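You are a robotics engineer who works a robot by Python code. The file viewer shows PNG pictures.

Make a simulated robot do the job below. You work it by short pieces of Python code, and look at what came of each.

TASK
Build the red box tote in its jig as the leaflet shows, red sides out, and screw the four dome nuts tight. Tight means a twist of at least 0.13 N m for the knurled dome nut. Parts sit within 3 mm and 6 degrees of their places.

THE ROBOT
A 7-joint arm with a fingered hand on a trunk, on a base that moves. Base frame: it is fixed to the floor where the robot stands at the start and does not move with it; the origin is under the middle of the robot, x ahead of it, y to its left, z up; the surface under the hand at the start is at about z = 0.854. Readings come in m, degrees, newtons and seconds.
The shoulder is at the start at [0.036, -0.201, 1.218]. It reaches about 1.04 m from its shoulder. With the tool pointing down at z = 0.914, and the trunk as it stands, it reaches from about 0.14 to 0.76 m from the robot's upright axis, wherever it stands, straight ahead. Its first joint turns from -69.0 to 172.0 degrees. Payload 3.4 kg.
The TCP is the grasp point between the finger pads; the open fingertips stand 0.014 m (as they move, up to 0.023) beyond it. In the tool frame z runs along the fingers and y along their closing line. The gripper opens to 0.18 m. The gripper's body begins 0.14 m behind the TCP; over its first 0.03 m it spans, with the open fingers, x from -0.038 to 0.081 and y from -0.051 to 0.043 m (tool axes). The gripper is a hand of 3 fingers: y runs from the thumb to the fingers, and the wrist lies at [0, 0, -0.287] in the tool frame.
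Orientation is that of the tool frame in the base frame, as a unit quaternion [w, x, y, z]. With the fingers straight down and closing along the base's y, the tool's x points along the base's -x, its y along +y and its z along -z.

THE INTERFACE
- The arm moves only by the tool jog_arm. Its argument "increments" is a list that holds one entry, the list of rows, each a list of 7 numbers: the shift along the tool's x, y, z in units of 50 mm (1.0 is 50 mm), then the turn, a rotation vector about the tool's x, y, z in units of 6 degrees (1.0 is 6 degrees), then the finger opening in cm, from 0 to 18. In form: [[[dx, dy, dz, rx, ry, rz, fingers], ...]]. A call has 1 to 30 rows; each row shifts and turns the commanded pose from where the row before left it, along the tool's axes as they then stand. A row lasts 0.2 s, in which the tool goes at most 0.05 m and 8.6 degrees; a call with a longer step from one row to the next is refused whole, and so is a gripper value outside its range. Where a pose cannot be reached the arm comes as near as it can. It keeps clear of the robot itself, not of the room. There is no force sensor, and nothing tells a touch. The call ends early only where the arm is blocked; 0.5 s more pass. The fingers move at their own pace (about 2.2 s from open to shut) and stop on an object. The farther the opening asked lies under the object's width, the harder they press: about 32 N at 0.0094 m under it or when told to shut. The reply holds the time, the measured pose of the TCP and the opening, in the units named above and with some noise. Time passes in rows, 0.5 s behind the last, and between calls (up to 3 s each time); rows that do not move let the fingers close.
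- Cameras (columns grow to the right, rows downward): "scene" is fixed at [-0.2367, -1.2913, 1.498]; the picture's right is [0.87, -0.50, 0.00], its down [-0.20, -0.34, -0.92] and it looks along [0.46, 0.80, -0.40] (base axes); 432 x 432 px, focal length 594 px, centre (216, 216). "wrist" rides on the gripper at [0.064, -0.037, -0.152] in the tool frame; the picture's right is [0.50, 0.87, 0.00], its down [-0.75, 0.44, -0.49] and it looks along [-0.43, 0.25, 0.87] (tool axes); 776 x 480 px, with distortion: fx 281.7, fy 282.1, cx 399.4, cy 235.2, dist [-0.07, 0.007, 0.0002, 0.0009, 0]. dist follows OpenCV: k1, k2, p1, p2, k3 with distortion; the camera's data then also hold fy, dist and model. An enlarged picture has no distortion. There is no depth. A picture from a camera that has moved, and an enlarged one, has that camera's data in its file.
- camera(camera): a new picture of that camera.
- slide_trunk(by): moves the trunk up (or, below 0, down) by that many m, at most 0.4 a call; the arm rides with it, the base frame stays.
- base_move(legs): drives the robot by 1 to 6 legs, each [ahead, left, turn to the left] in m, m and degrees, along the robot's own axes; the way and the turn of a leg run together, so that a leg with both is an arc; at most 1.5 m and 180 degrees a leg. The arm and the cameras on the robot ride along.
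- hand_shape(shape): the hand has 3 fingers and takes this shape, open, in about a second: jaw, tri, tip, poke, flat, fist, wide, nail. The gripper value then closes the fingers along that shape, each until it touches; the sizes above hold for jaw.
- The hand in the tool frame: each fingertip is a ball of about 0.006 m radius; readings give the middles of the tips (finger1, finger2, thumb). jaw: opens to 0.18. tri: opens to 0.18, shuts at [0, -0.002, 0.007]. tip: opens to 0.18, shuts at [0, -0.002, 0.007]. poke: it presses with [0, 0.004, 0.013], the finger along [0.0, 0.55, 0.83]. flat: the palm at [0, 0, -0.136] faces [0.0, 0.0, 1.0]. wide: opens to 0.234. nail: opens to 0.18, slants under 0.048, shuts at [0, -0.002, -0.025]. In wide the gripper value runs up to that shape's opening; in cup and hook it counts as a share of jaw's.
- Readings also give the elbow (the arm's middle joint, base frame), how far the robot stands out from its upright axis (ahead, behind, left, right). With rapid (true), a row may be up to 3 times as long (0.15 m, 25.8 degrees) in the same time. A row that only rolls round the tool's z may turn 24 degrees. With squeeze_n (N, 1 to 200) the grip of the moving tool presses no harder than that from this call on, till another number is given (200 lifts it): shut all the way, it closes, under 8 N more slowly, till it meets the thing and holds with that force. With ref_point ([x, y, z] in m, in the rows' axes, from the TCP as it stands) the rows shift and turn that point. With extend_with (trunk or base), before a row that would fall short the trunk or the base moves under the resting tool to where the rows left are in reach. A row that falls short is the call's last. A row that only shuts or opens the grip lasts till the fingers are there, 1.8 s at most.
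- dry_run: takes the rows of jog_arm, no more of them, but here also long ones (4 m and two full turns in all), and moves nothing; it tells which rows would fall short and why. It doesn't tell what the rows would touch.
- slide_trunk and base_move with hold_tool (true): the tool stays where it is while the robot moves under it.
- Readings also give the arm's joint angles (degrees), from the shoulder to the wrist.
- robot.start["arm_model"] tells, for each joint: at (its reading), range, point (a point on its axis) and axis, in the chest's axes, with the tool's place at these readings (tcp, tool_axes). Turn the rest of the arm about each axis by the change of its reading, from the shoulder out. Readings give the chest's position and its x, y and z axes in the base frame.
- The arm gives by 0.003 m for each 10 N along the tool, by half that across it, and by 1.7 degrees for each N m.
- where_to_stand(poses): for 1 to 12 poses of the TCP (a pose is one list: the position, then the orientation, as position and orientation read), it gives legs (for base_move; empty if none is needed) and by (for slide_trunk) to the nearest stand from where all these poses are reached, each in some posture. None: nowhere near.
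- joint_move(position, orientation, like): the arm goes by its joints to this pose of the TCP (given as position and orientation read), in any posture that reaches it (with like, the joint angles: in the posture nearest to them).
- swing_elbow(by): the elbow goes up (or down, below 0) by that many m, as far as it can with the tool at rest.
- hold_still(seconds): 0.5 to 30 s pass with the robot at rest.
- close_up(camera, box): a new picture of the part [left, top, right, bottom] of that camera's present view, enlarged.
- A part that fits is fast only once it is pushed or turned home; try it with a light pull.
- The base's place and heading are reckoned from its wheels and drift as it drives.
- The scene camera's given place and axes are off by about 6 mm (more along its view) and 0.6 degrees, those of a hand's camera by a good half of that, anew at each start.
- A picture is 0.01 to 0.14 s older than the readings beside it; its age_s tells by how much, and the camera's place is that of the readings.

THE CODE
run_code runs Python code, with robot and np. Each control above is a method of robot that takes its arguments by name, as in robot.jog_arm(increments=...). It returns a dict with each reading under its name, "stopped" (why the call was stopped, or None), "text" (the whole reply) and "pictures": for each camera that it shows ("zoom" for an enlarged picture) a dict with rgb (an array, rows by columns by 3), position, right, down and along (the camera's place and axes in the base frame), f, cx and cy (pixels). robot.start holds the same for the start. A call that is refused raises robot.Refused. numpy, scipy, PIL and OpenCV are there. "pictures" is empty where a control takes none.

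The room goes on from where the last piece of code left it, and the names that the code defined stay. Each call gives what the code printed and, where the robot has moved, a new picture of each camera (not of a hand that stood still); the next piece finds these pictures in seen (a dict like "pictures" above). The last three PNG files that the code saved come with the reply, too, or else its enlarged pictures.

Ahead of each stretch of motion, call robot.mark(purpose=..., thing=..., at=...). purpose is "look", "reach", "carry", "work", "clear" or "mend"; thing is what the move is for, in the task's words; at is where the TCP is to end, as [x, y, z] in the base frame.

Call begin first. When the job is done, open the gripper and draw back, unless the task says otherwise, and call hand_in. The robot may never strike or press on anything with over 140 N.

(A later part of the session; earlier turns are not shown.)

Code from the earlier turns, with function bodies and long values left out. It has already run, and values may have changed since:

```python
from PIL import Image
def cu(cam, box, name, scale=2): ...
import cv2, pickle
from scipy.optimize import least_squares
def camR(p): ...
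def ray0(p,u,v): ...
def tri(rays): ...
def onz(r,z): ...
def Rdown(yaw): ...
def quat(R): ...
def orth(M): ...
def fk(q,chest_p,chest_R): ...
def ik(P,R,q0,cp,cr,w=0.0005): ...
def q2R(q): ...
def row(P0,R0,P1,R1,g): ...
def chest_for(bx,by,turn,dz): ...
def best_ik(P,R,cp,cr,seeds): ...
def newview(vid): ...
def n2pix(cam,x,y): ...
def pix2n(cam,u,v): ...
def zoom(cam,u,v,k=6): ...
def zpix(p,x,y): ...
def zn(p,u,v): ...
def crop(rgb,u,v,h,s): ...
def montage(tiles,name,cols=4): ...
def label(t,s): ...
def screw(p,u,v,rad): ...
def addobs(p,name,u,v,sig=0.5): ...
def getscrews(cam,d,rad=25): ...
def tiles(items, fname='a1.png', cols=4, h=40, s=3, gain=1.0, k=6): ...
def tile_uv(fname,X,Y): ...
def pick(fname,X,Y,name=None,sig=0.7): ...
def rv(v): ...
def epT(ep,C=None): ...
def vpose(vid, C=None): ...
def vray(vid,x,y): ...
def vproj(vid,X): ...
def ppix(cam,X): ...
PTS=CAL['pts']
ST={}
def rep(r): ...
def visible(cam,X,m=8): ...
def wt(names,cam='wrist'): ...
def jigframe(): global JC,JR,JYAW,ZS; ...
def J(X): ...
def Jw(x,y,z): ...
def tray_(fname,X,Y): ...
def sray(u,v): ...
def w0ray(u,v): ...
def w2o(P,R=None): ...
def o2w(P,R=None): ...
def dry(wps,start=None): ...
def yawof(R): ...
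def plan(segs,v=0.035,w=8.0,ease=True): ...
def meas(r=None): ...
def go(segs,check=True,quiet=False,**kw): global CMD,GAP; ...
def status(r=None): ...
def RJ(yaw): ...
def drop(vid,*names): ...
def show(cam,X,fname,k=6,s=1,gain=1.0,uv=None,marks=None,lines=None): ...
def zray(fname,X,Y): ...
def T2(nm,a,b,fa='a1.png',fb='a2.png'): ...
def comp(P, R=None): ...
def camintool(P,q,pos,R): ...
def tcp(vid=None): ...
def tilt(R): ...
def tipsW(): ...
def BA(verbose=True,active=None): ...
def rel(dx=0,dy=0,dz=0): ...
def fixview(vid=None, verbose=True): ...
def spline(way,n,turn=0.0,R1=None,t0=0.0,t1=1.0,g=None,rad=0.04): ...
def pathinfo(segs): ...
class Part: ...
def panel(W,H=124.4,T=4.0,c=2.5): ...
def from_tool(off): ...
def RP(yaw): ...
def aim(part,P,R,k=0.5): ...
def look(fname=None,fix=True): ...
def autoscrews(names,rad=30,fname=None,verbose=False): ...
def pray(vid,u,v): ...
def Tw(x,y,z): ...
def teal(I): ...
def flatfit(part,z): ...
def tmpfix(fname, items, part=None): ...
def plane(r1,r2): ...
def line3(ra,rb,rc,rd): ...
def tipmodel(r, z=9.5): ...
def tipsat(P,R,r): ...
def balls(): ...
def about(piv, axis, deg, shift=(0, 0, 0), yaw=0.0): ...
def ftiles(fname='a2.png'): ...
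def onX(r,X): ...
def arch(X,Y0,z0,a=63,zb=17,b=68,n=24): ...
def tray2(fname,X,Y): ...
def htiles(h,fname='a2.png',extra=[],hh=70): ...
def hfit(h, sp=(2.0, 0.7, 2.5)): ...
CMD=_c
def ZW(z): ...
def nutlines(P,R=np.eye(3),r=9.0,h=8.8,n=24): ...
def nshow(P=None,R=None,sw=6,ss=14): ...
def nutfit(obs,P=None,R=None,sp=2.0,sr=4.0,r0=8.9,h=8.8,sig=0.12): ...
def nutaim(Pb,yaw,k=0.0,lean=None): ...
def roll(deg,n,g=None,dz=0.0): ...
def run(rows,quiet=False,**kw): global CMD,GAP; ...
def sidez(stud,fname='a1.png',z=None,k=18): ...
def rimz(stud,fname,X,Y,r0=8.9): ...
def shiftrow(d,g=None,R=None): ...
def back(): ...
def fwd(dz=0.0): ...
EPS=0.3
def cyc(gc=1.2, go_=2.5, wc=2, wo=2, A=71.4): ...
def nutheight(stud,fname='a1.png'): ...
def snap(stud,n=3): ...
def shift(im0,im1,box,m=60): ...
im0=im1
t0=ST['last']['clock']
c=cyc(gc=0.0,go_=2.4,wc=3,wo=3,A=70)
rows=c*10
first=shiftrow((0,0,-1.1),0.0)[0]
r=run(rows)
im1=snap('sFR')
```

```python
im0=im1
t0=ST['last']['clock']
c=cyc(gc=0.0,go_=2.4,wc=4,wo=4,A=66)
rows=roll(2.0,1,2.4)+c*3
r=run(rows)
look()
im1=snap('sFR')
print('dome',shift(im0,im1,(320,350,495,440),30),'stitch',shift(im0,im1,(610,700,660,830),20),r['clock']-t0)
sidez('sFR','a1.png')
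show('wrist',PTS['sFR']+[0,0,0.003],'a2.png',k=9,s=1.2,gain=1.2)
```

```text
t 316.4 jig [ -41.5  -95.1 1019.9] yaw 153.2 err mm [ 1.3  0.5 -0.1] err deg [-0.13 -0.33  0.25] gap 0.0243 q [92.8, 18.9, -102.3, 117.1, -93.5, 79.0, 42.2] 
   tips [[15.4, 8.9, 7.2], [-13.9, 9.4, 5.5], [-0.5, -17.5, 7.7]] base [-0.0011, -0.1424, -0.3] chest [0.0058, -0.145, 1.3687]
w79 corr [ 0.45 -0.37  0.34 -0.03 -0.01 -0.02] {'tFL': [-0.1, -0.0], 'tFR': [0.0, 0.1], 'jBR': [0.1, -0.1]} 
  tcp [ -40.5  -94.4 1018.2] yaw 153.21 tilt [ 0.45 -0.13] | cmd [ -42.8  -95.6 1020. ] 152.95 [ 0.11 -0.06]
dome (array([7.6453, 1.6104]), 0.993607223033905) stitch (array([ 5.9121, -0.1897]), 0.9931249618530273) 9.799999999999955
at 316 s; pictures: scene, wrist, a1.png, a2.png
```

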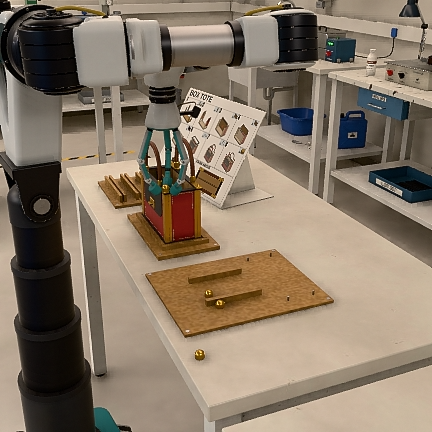

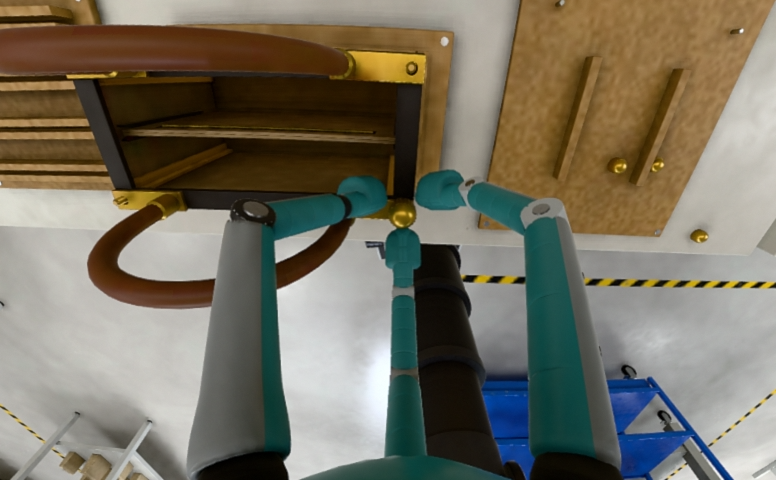

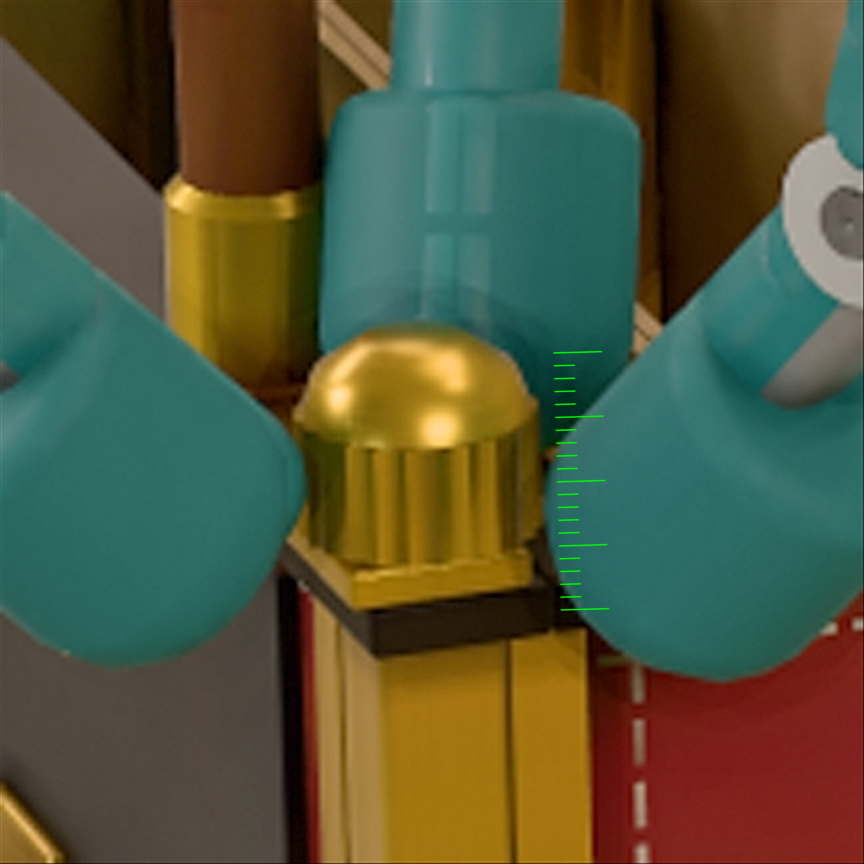

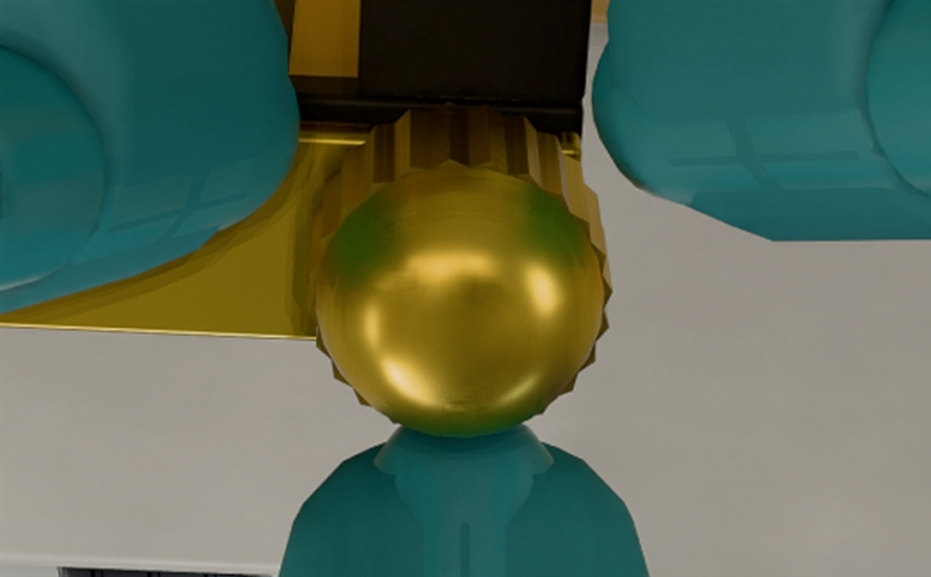

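```python
def latdefl(r=None):
    t=np.array((r or ST['last'])['fingertips'])*1000;out=[]
    for p,az in zip(t,(30,150,-90)):
        a=np.radians(az);out.append((round(p[0]*np.cos(a)+p[1]*np.sin(a),1),round(-p[0]*np.sin(a)+p[1]*np.cos(a),1),round(p[2],1)))
    return out
TL=[]
def rec(tag,stud):
    import io,contextlib
    with contextlib.redirect_stdout(io.StringIO()): look()
    Pm,Rm=tcp();Pw,Rw=o2w(*CMD);r=ST['last']
    print(tag,'t',r['clock'],'tcp',J(Pm).round(1),'yaw err cam %.2f read %.2f'%(yawof(Rm)-yawof(Rw),yawof(meas(r)[1])-yawof(Rw)),'yaw %.1f'%(yawof(Rm)-JYAW),'q7',r['joint angles'][6],'gap',r['finger_gap'],'r,lat,z',latdefl())
    p=show('wrist',None,'tmp_.jpg',k=9,s=1,gain=1.4,uv=(402,210));im=np.array(Image.open('tmp_.jpg'))[40:440,188:588]
    TL.append(label(np.ascontiguousarray(im),tag))
rec('open','sFR')
r=run(roll(0,7,0.0),quiet=True,squeeze_n=20);rec('grip','sFR')
for i in range(2):
    r=run(roll(12,2,0.0),quiet=True);rec('+%d'%(12*i+12),'sFR')
montage(TL,'a1.png',2)
```

```text
open t 316.4 tcp [ -40.5  -94.4 1018.2] yaw err cam 0.25 read 0.25 yaw 153.2 q7 42.2 gap 0.0243 r,lat,z [(np.float64(17.8), np.float64(0.0), np.float64(7.2)), (np.float64(16.7), np.float64(-1.2), np.float64(5.5)), (np.float64(17.5), np.float64(-0.5), np.float64(7.7))]
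grip t 319.0 tcp [ -40.4  -94.1 1017.6] yaw err cam 0.18 read 0.14 yaw 153.1 q7 42.4 gap 0.0123 r,lat,z [(np.float64(7.4), np.float64(-0.7), np.float64(5.6)), (np.float64(17.5), np.float64(-0.3), np.float64(8.1)), (np.float64(6.7), np.float64(-0.3), np.float64(6.0))]
+12 t 320.0 tcp [ -40.5  -95.  1017.9] yaw err cam 0.05 read 0.02 yaw 141.0 q7 54.2 gap 0.0113 r,lat,z [(np.float64(9.1), np.float64(1.1), np.float64(4.5)), (np.float64(18.1), np.float64(0.2), np.float64(8.2)), (np.float64(6.7), np.float64(-0.3), np.float64(6.0))]
+24 t 321.1 tcp [ -40.6  -95.5 1017.8] yaw err cam 0.31 read 0.38 yaw 129.3 q7 65.8 gap 0.0105 r,lat,z [(np.float64(9.2), np.float64(1.6), np.float64(6.3)), (np.float64(17.5), np.float64(-1.2), np.float64(8.2)), (np.float64(5.7), np.float64(-0.2), np.float64(5.4))]
at 321 s; pictures: scene, wrist, a1.png
```

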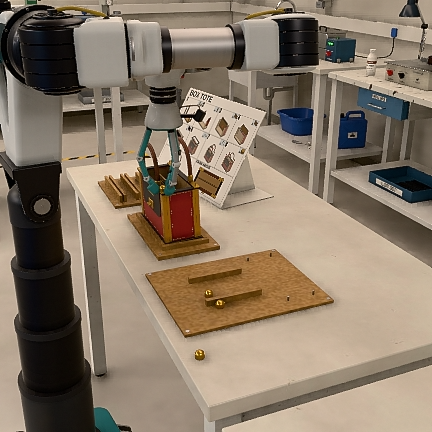

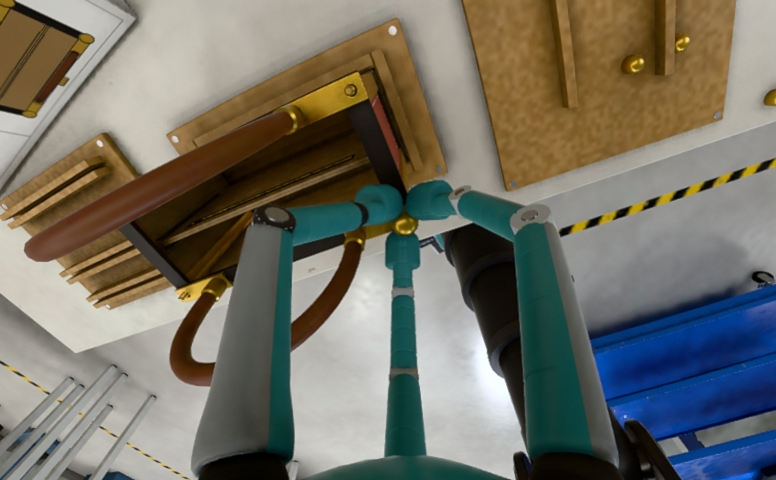

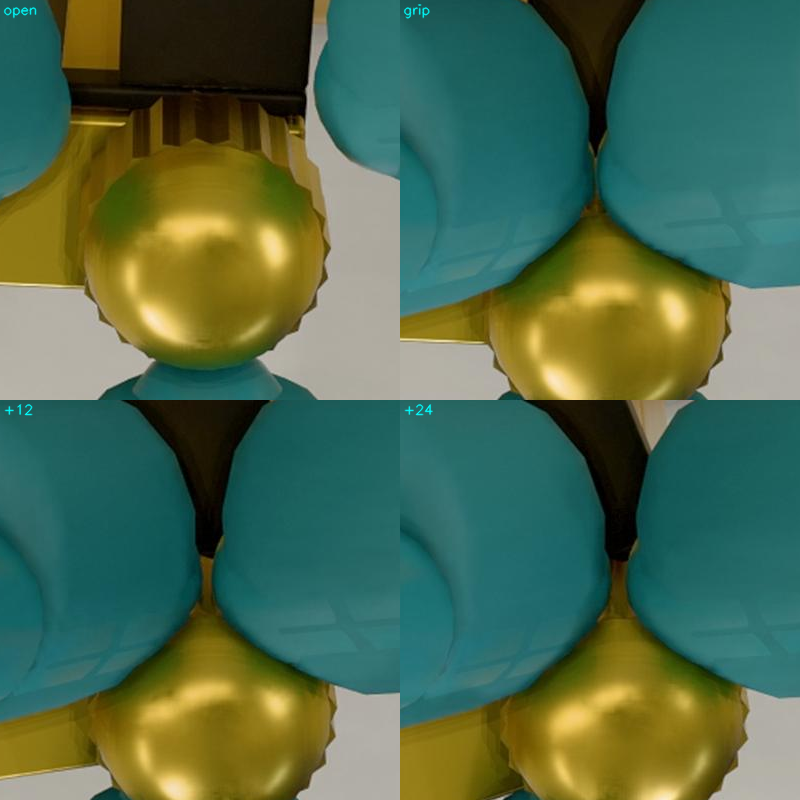

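```python
show('scene',Jw(0,-40,950),'a1.png',k=3.6,s=2,gain=1.3,lines=[(Jw(x,y,850),Jw(x,y,1002)) for x,y in [(-47,-102),(47,-102),(-47,102)]])
sidez('sFR','a2.png',k=10)
show('scene',Jw(0,-100,865),'a3.png',k=6,s=2,gain=1.5)
```

```text
at 321 s; pictures: a1.png, a2.png, a3.png
```

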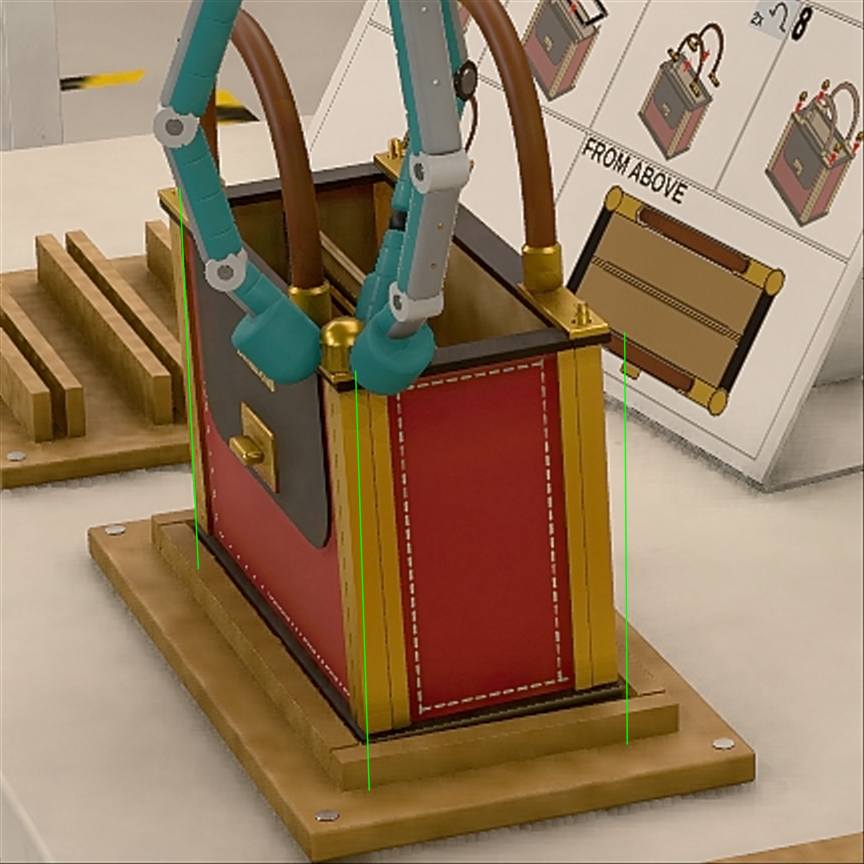

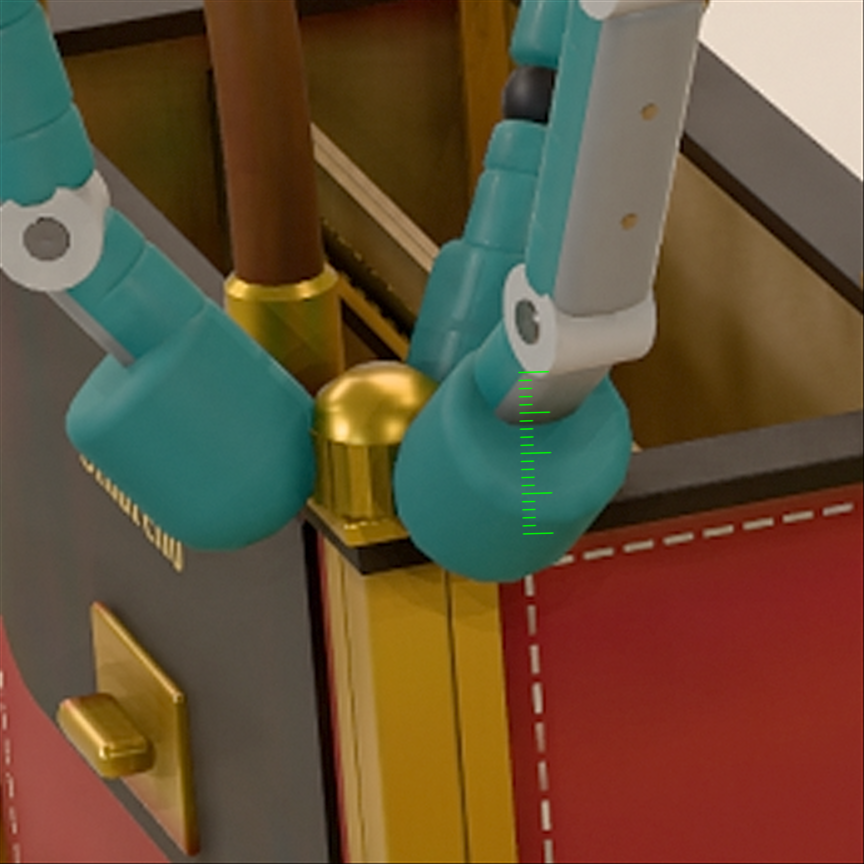

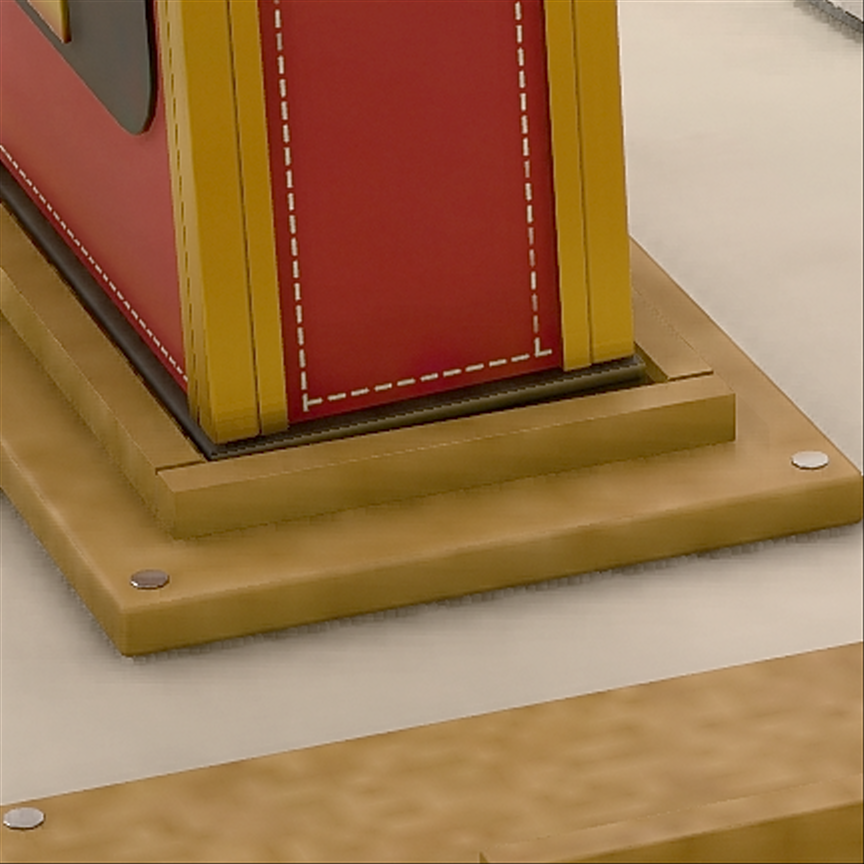

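```python
def circ(r=None):
    t=np.array((r or ST['last'])['fingertips'])[:,:2]*1000
    A_=2*(t[:2]-t[2]);b=(t[:2]**2).sum(1)-(t[2]**2).sum();c=np.linalg.solve(A_,b);return c,np.linalg.norm(t[0]-c)
def latdefl(r=None):
    t=np.array((r or ST['last'])['fingertips'])*1000;out=[]
    for p,az in zip(t,(30,150,-90)):
        a=np.radians(az);out.append([round(float(v),1) for v in (p[0]*np.cos(a)+p[1]*np.sin(a),-p[0]*np.sin(a)+p[1]*np.cos(a),p[2])])
    return out
def rec(tag,stud):
    import io,contextlib
    with contextlib.redirect_stdout(io.StringIO()): look()
    Pm,Rm=tcp();Pw,Rw=o2w(*CMD);r=ST['last'];c,rad=circ()
    print(tag,'t',r['clock'],'tcp',J(Pm).round(1),'yaw err cam %.2f read %.2f'%(yawof(Rm)-yawof(Rw),yawof(meas(r)[1])-yawof(Rw)),'yaw %.1f'%(yawof(Rm)-JYAW),'gap',r['finger_gap'],'r,lat,z',latdefl(),'centre',c.round(1),round(rad,1))
    p=show('wrist',PTS[stud]+[0,0,0.002],'tmp_.jpg',k=9,s=1,gain=1.4);im=np.array(Image.open('tmp_.jpg'))[50:430,198:578]
    TL.append(label(np.ascontiguousarray(im),tag))
print(circ())
robot.mark(purpose='mend',thing='tote',at=w2o(rel(6.2,0.6,0)).tolist())
r=go([dict(P=rel(6.2,0.6,0.2),n=3)],quiet=True)
TL=[];rec('up','sFR')
show('scene',Jw(0,-40,950),'a2.png',k=3.6,s=2,gain=1.3,lines=[(Jw(x,y,850),Jw(x,y,1002)) for x,y in [(-47,-102),(47,-102),(-47,102)]])
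sidez('sFR','a3.png')
montage(TL,'a1.png',2)
```

```text
(array([-4.2018,  5.0212]), np.float64(11.443738156977423))
up t 322.4 tcp [ -34.9  -95.2 1018. ] yaw err cam 0.28 read 0.18 yaw 129.2 gap 0.0107 r,lat,z [[9.2, 1.6, 6.3], [18.3, -0.7, 6.6], [5.7, -0.2, 5.4]] centre [-4.6  5.3] 11.8
at 322 s; pictures: scene, wrist, a2.png, a3.png, a1.png
```

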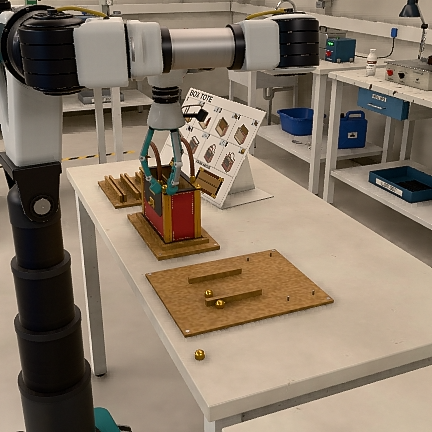

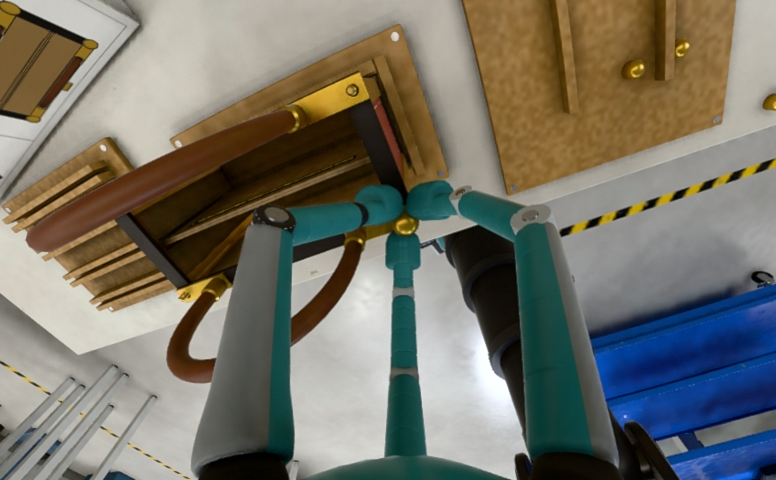

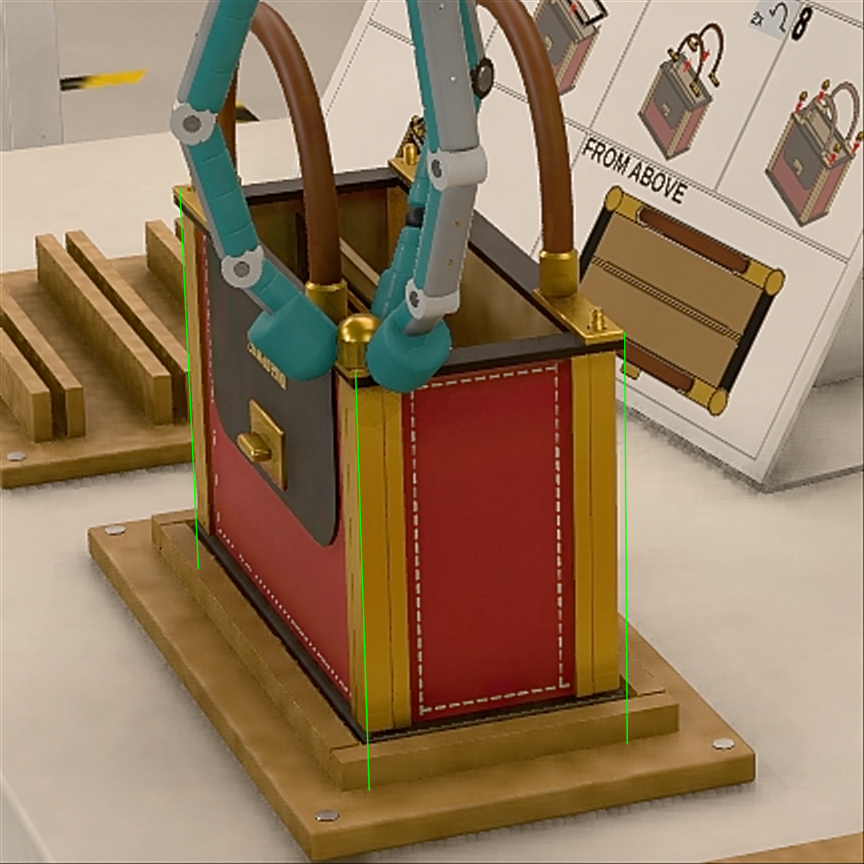

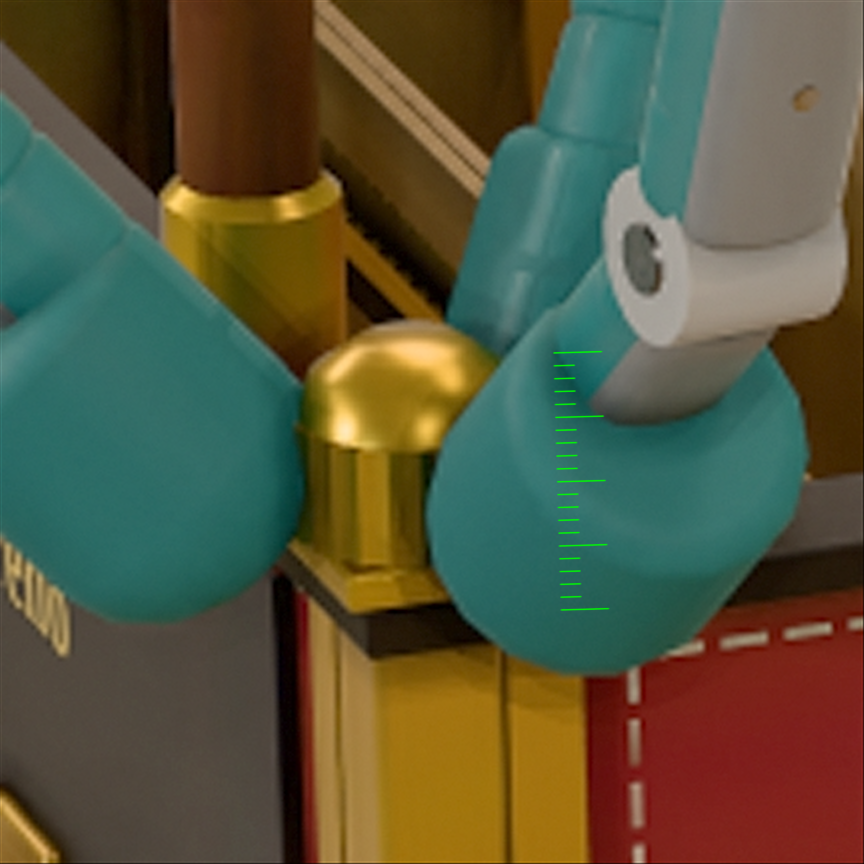

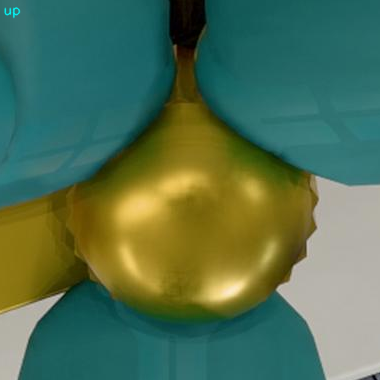

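```python
def twist(deg,c,n=2):
    Pw,Rw=o2w(*CMD);piv=Pw+Rw@np.array([c[0],c[1],0])/1000
    return go([dict(about(piv,[0,0,1.],-deg*(i+1)/n),n=1,ease=False) for i in range(n)],quiet=True,check=False)
robot.mark(purpose='work',thing='dome nut',at=w2o(Jw(-41,-95.4,1018)).tolist())
for i in range(3):
    twist(12,(-4.3,5.1));rec('+%d'%(12*i+36),'sFR')
montage([cv2.resize(t,None,fx=1.4,fy=1.4,interpolation=cv2.INTER_CUBIC) for t in TL],'a1.png',2)
sidez('sFR','a3.png')
```

```text
+36 t 323.4 tcp [ -35.2  -96.4 1018. ] yaw err cam 0.36 read 0.38 yaw 117.3 gap 0.0104 r,lat,z [[9.4, 0.8, 5.8], [17.7, -1.8, 6.4], [5.7, -0.2, 5.4]] centre [-3.9  5.3] 11.6
+48 t 324.5 tcp [ -35.7  -97.6 1018.1] yaw err cam 0.24 read 0.14 yaw 105.2 gap 0.0104 r,lat,z [[8.8, 0.2, 6.4], [17.8, -3.7, 7.0], [6.5, 0.5, 7.1]] centre [-4.5  4.4] 12.0
+60 t 325.6 tcp [ -37.   -98.8 1017.9] yaw err cam 0.62 read 0.62 yaw 93.6 gap 0.0103 r,lat,z [[10.1, 0.2, 5.9], [17.3, -4.7, 7.2], [6.6, 0.7, 7.8]] centre [-3.4  4.8] 12.1
at 326 s; pictures: scene, wrist, a1.png, a3.png
```

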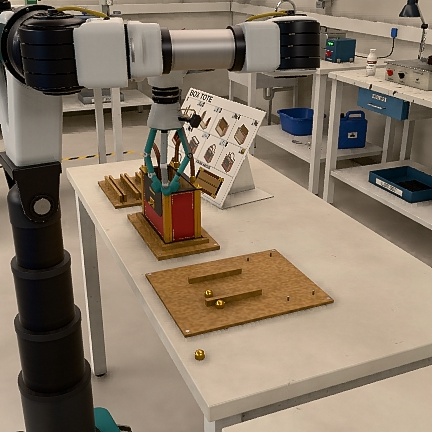

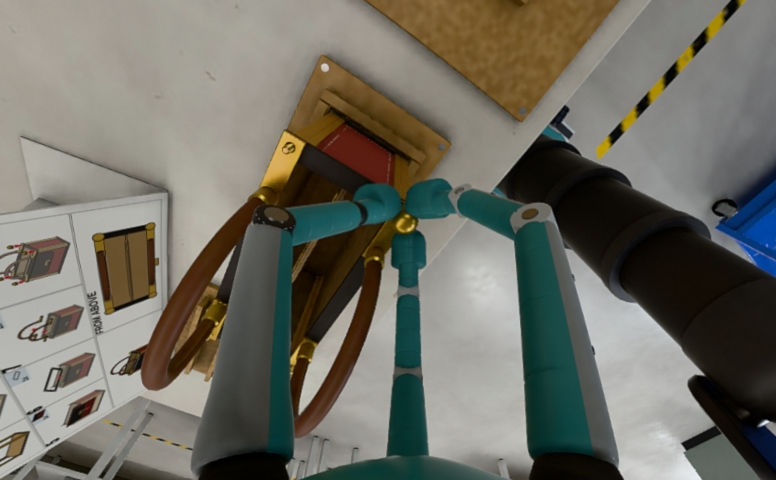

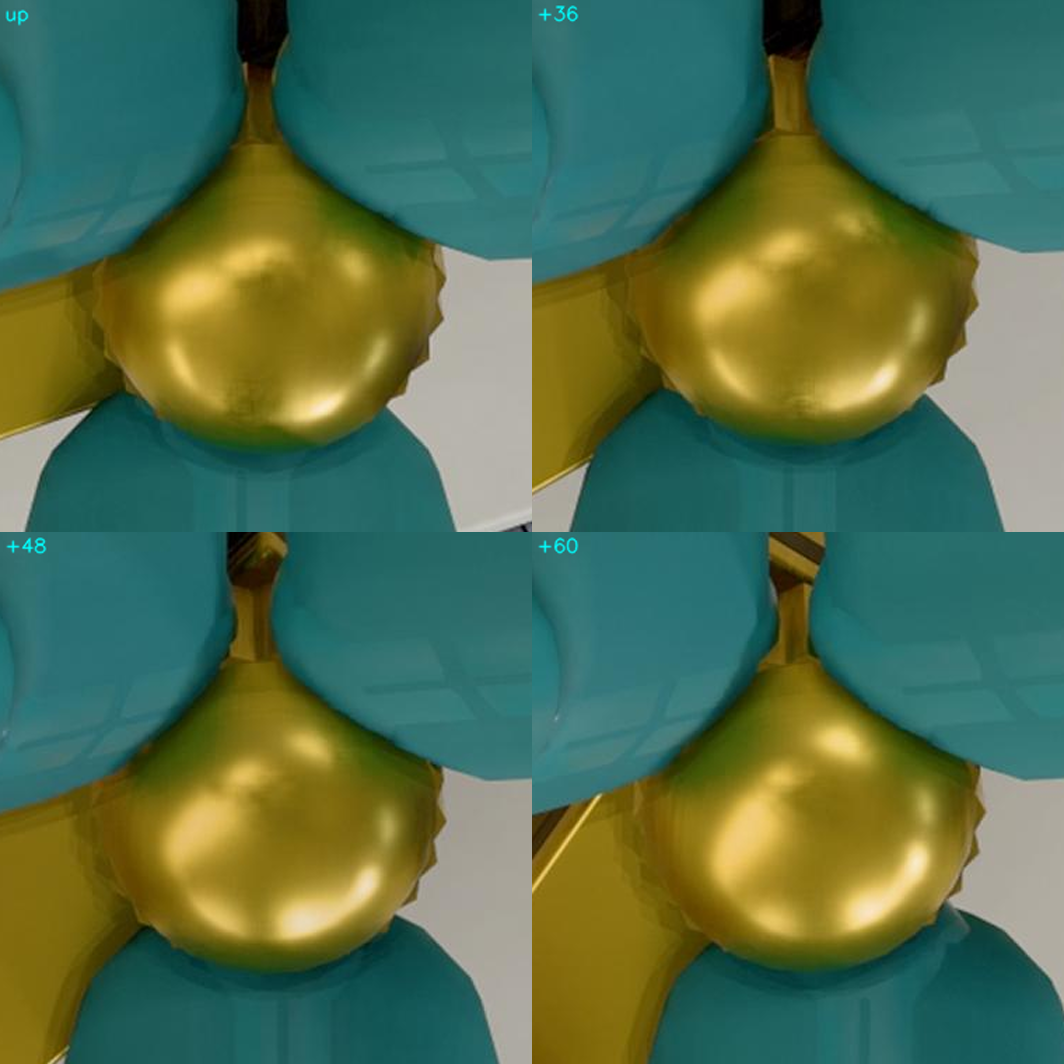

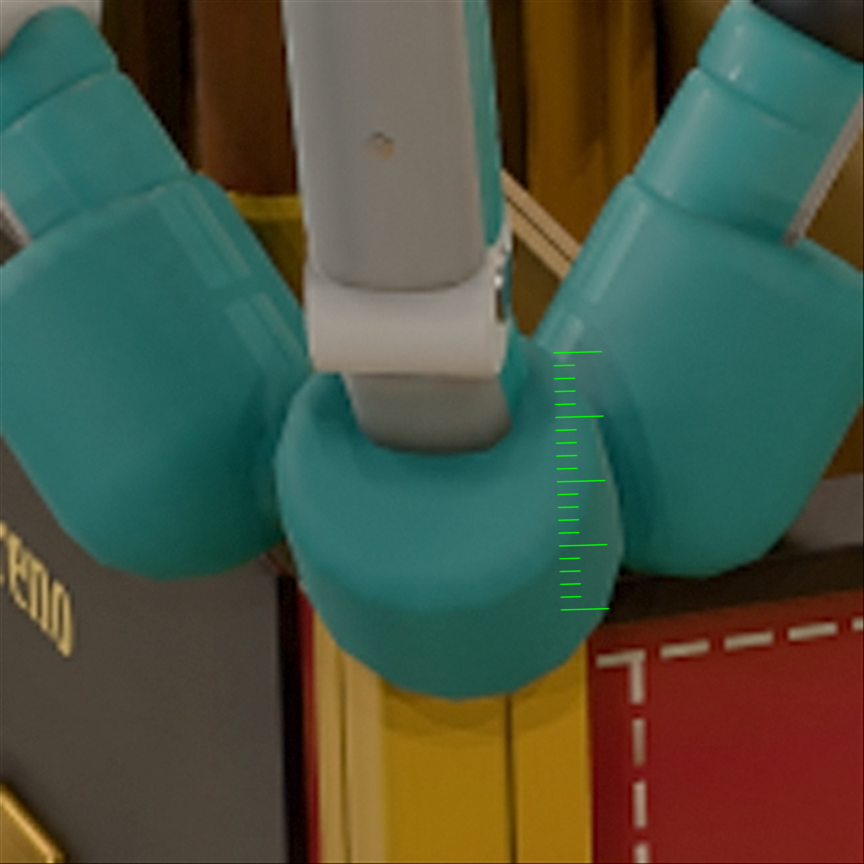

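```python
TL=TL[-1:]
twist(12,(-4.0,4.8));rec('+72','sFR')
montage([cv2.resize(t,None,fx=1.4,fy=1.4,interpolation=cv2.INTER_CUBIC) for t in TL],'a1.png',2)
show('scene',Jw(0,-40,950),'a2.png',k=3.6,s=2,gain=1.3,lines=[(Jw(x,y,850),Jw(x,y,1002)) for x,y in [(-47,-102),(47,-102),(-47,102)]])
```

```text
+72 t 326.7 tcp [ -39.7 -101.4 1018.4] yaw err cam 0.44 read 0.43 yaw 81.4 gap 0.0098 r,lat,z [[7.9, 4.0, 5.3], [17.8, -5.6, 6.7], [8.4, 0.1, 6.9]] centre [-6.9  2.3] 12.8
at 327 s; pictures: scene, wrist, a1.png, a2.png
```

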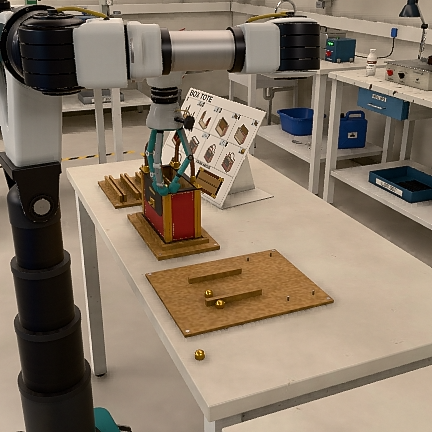

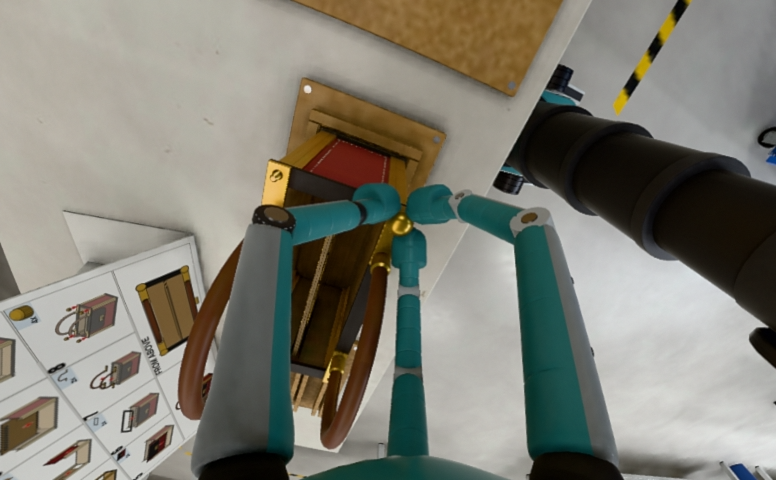

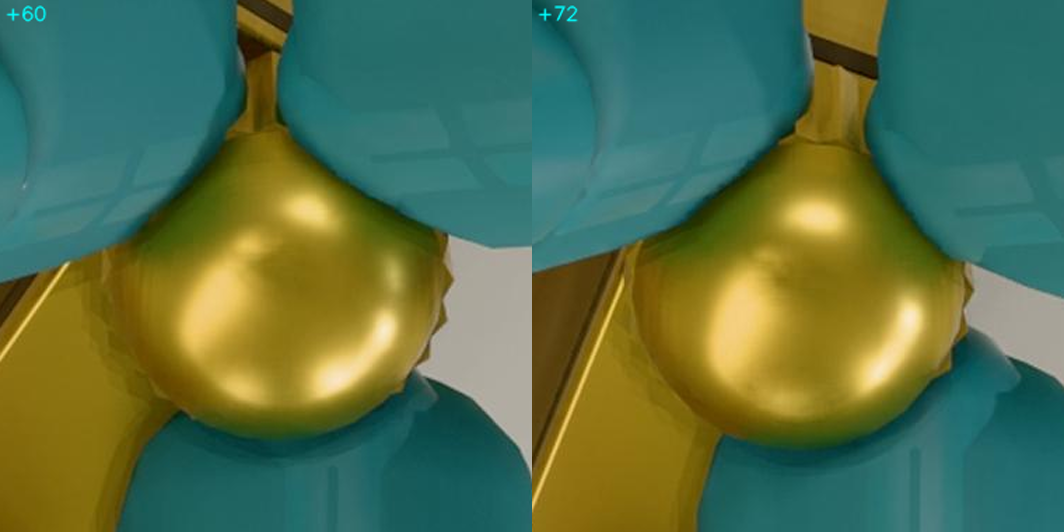

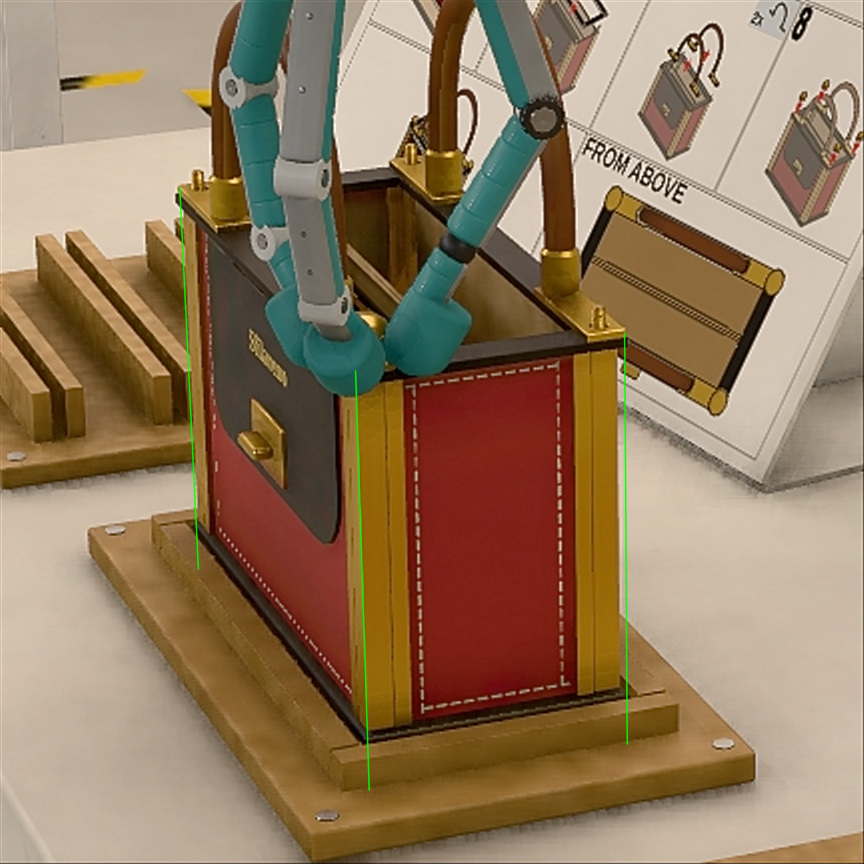

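```python
r=run(roll(0,1,3.2),quiet=True)
r=go([dict(P=Jw(-43.5,-95.4,1020.1),R=RJ(149),n=4,g=3.2,ease=False)],rapid=True)
TL=[];rec('open','sFR')
show('wrist',PTS['sFR']+[0,0,0.002],'a2.png',k=7,s=1.5,gain=1.4)
sidez('sFR','a1.png')
```

```text
t 329.8 jig [ -43.8  -94.5 1018.3] yaw 149.21 err mm [-0.3  0.9 -1.8] err deg [0.16 0.2  0.21] gap 0.0324 q [92.2, 19.1, -102.1, 116.9, -93.4, 79.0, 45.9] 
   tips [[19.5, 12.2, 7.4], [-19.9, 11.5, 7.0], [0.8, -23.7, 7.3]] base [-0.0011, -0.1424, -0.3] chest [0.0054, -0.1448, 1.3706]
open t 329.8 tcp [ -42.1  -94.1 1018.5] yaw err cam 0.21 read 0.21 yaw 149.2 gap 0.0324 r,lat,z [[23.0, 0.8, 7.4], [23.0, -0.0, 7.0], [23.7, 0.8, 7.3]] centre [ 0.  -0.5] 23.2
at 330 s; pictures: scene, wrist, a2.png, a1.png
```

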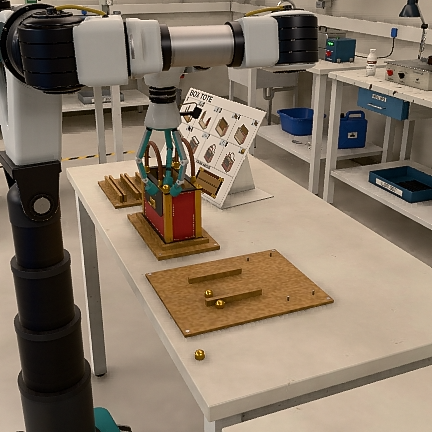

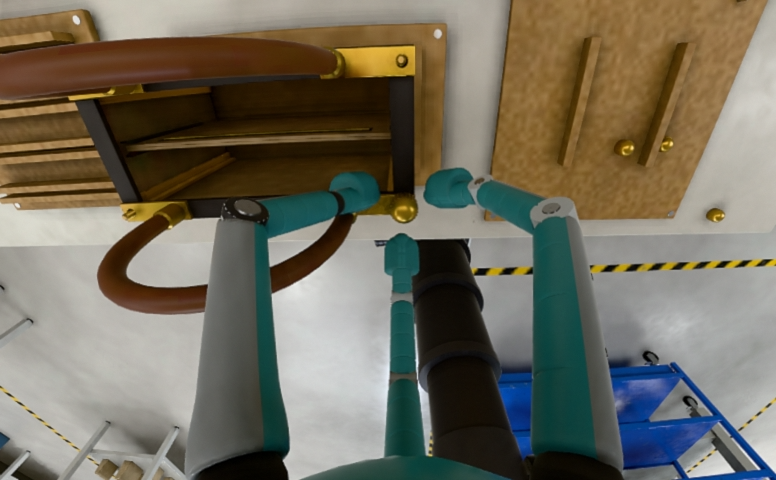

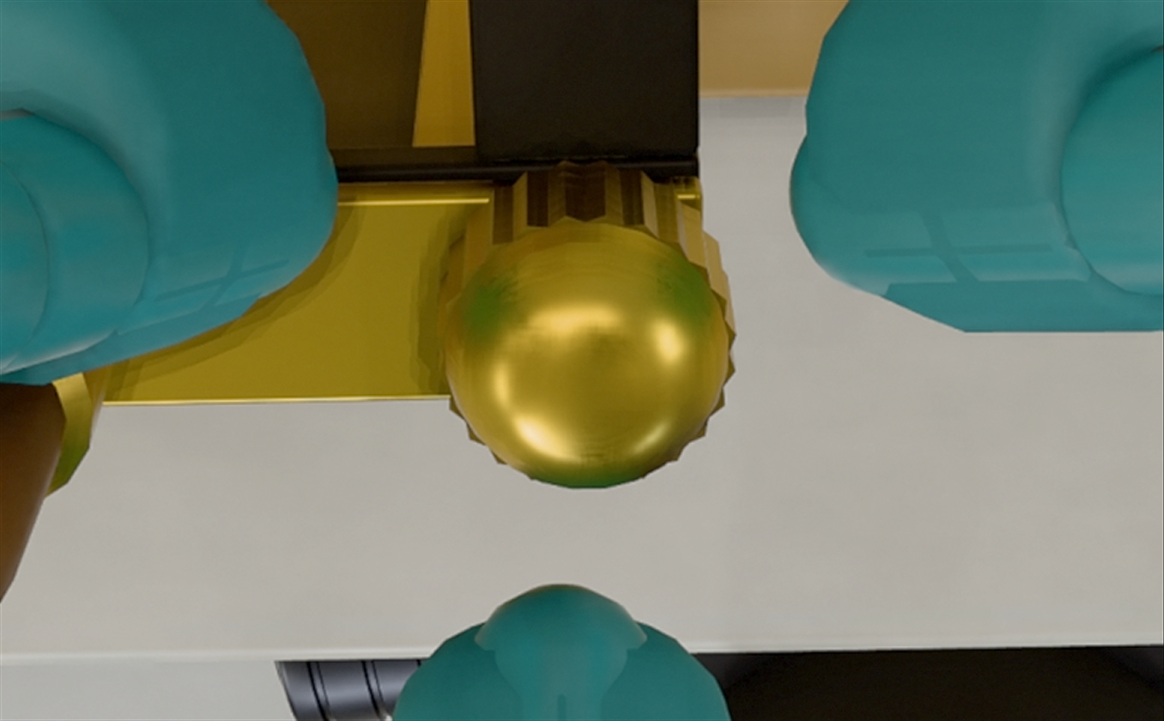

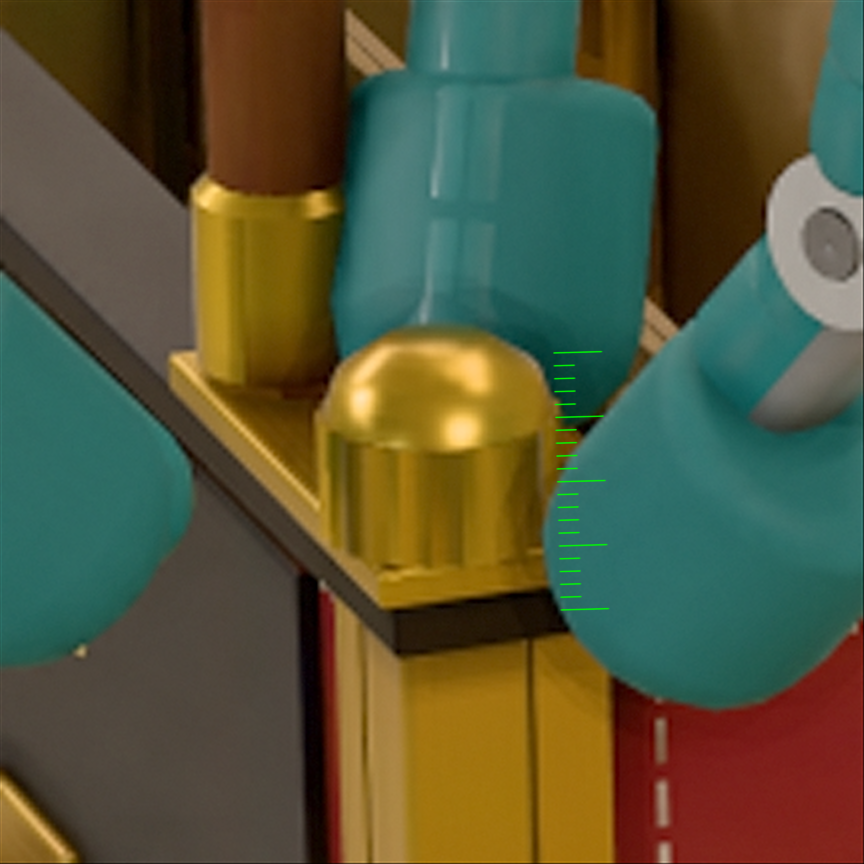

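```python
def rimcentre(fname,pts,z):
    Q=np.array([J(onz(zray(fname,x,y),ZW(z)))[:2] for x,y in pts])
    q=least_squares(lambda x:np.linalg.norm(Q-x[:2],axis=1)-x[2],np.r_[Q.mean(0),9]);c=q.x
    ang=np.degrees(np.arctan2(*(Q-c[:2]).T[::-1]));ph=np.degrees(np.angle(np.mean(np.exp(1j*np.radians(ang*24)))))/24%15
    print('centre',c.round(2),'rms %.2f'%q.fun.std(),'tooth phase %.1f'%ph,(ang%15).round(1));return c[:2],ph
c,ph=rimcentre('a2.png',[(729,304),(735,337),(734,372),(725,404),(706,435),(679,461),(451,408),(470,439),(497,463),(568,217),(605,217),(530,225),(643,226)],1010.9)
def centre_off(c):
    Pm,Rm=tcp();nat=J(Pm+Rm@np.array([0.95,1.0,8])/1000)[:2];return np.array(c)-nat
print(centre_off(c))
```

```text
centre [-40.59 -95.81   8.98] rms 0.05 tooth phase 7.0 [5.7 6.8 7.  8.  7.9 7.7 6.6 6.8 6.6 6.4 7.6 5.9 7.8]
[ 1.226  -0.3828]
at 330 s; pictures: none, as the robot has not moved
```

```python
TL=[]
r=go([dict(P=rel(1.2,-0.4,-0.2),n=1)],quiet=True)
r=run(roll(0,2,0.0),quiet=True,squeeze_n=8);rec('8N','sFR')
c,rad=circ()
if np.linalg.norm(c)<2.5:
    r=run(roll(0,6,0.0),quiet=True,squeeze_n=20);rec('20N','sFR')
montage([cv2.resize(t,None,fx=1.4,fy=1.4,interpolation=cv2.INTER_CUBIC) for t in TL],'a1.png',2)
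sidez('sFR','a3.png')
```

```text
8N t 332.2 tcp [ -40.   -94.8 1017.8] yaw err cam -0.09 read -0.04 yaw 148.9 gap 0.0169 r,lat,z [[12.8, -1.0, 5.3], [14.0, 1.3, 6.6], [13.7, -0.1, 6.7]] centre [-0.7 -0.2] 13.6
20N t 333.5 tcp [ -40.   -94.8 1017.5] yaw err cam -0.11 read -0.04 yaw 148.9 gap 0.0166 r,lat,z [[9.7, 0.4, 6.4], [15.6, 1.7, 7.5], [11.0, -1.1, 5.1]] centre [-3.3  1. ] 12.3
at 334 s; pictures: scene, wrist, a1.png, a3.png
```

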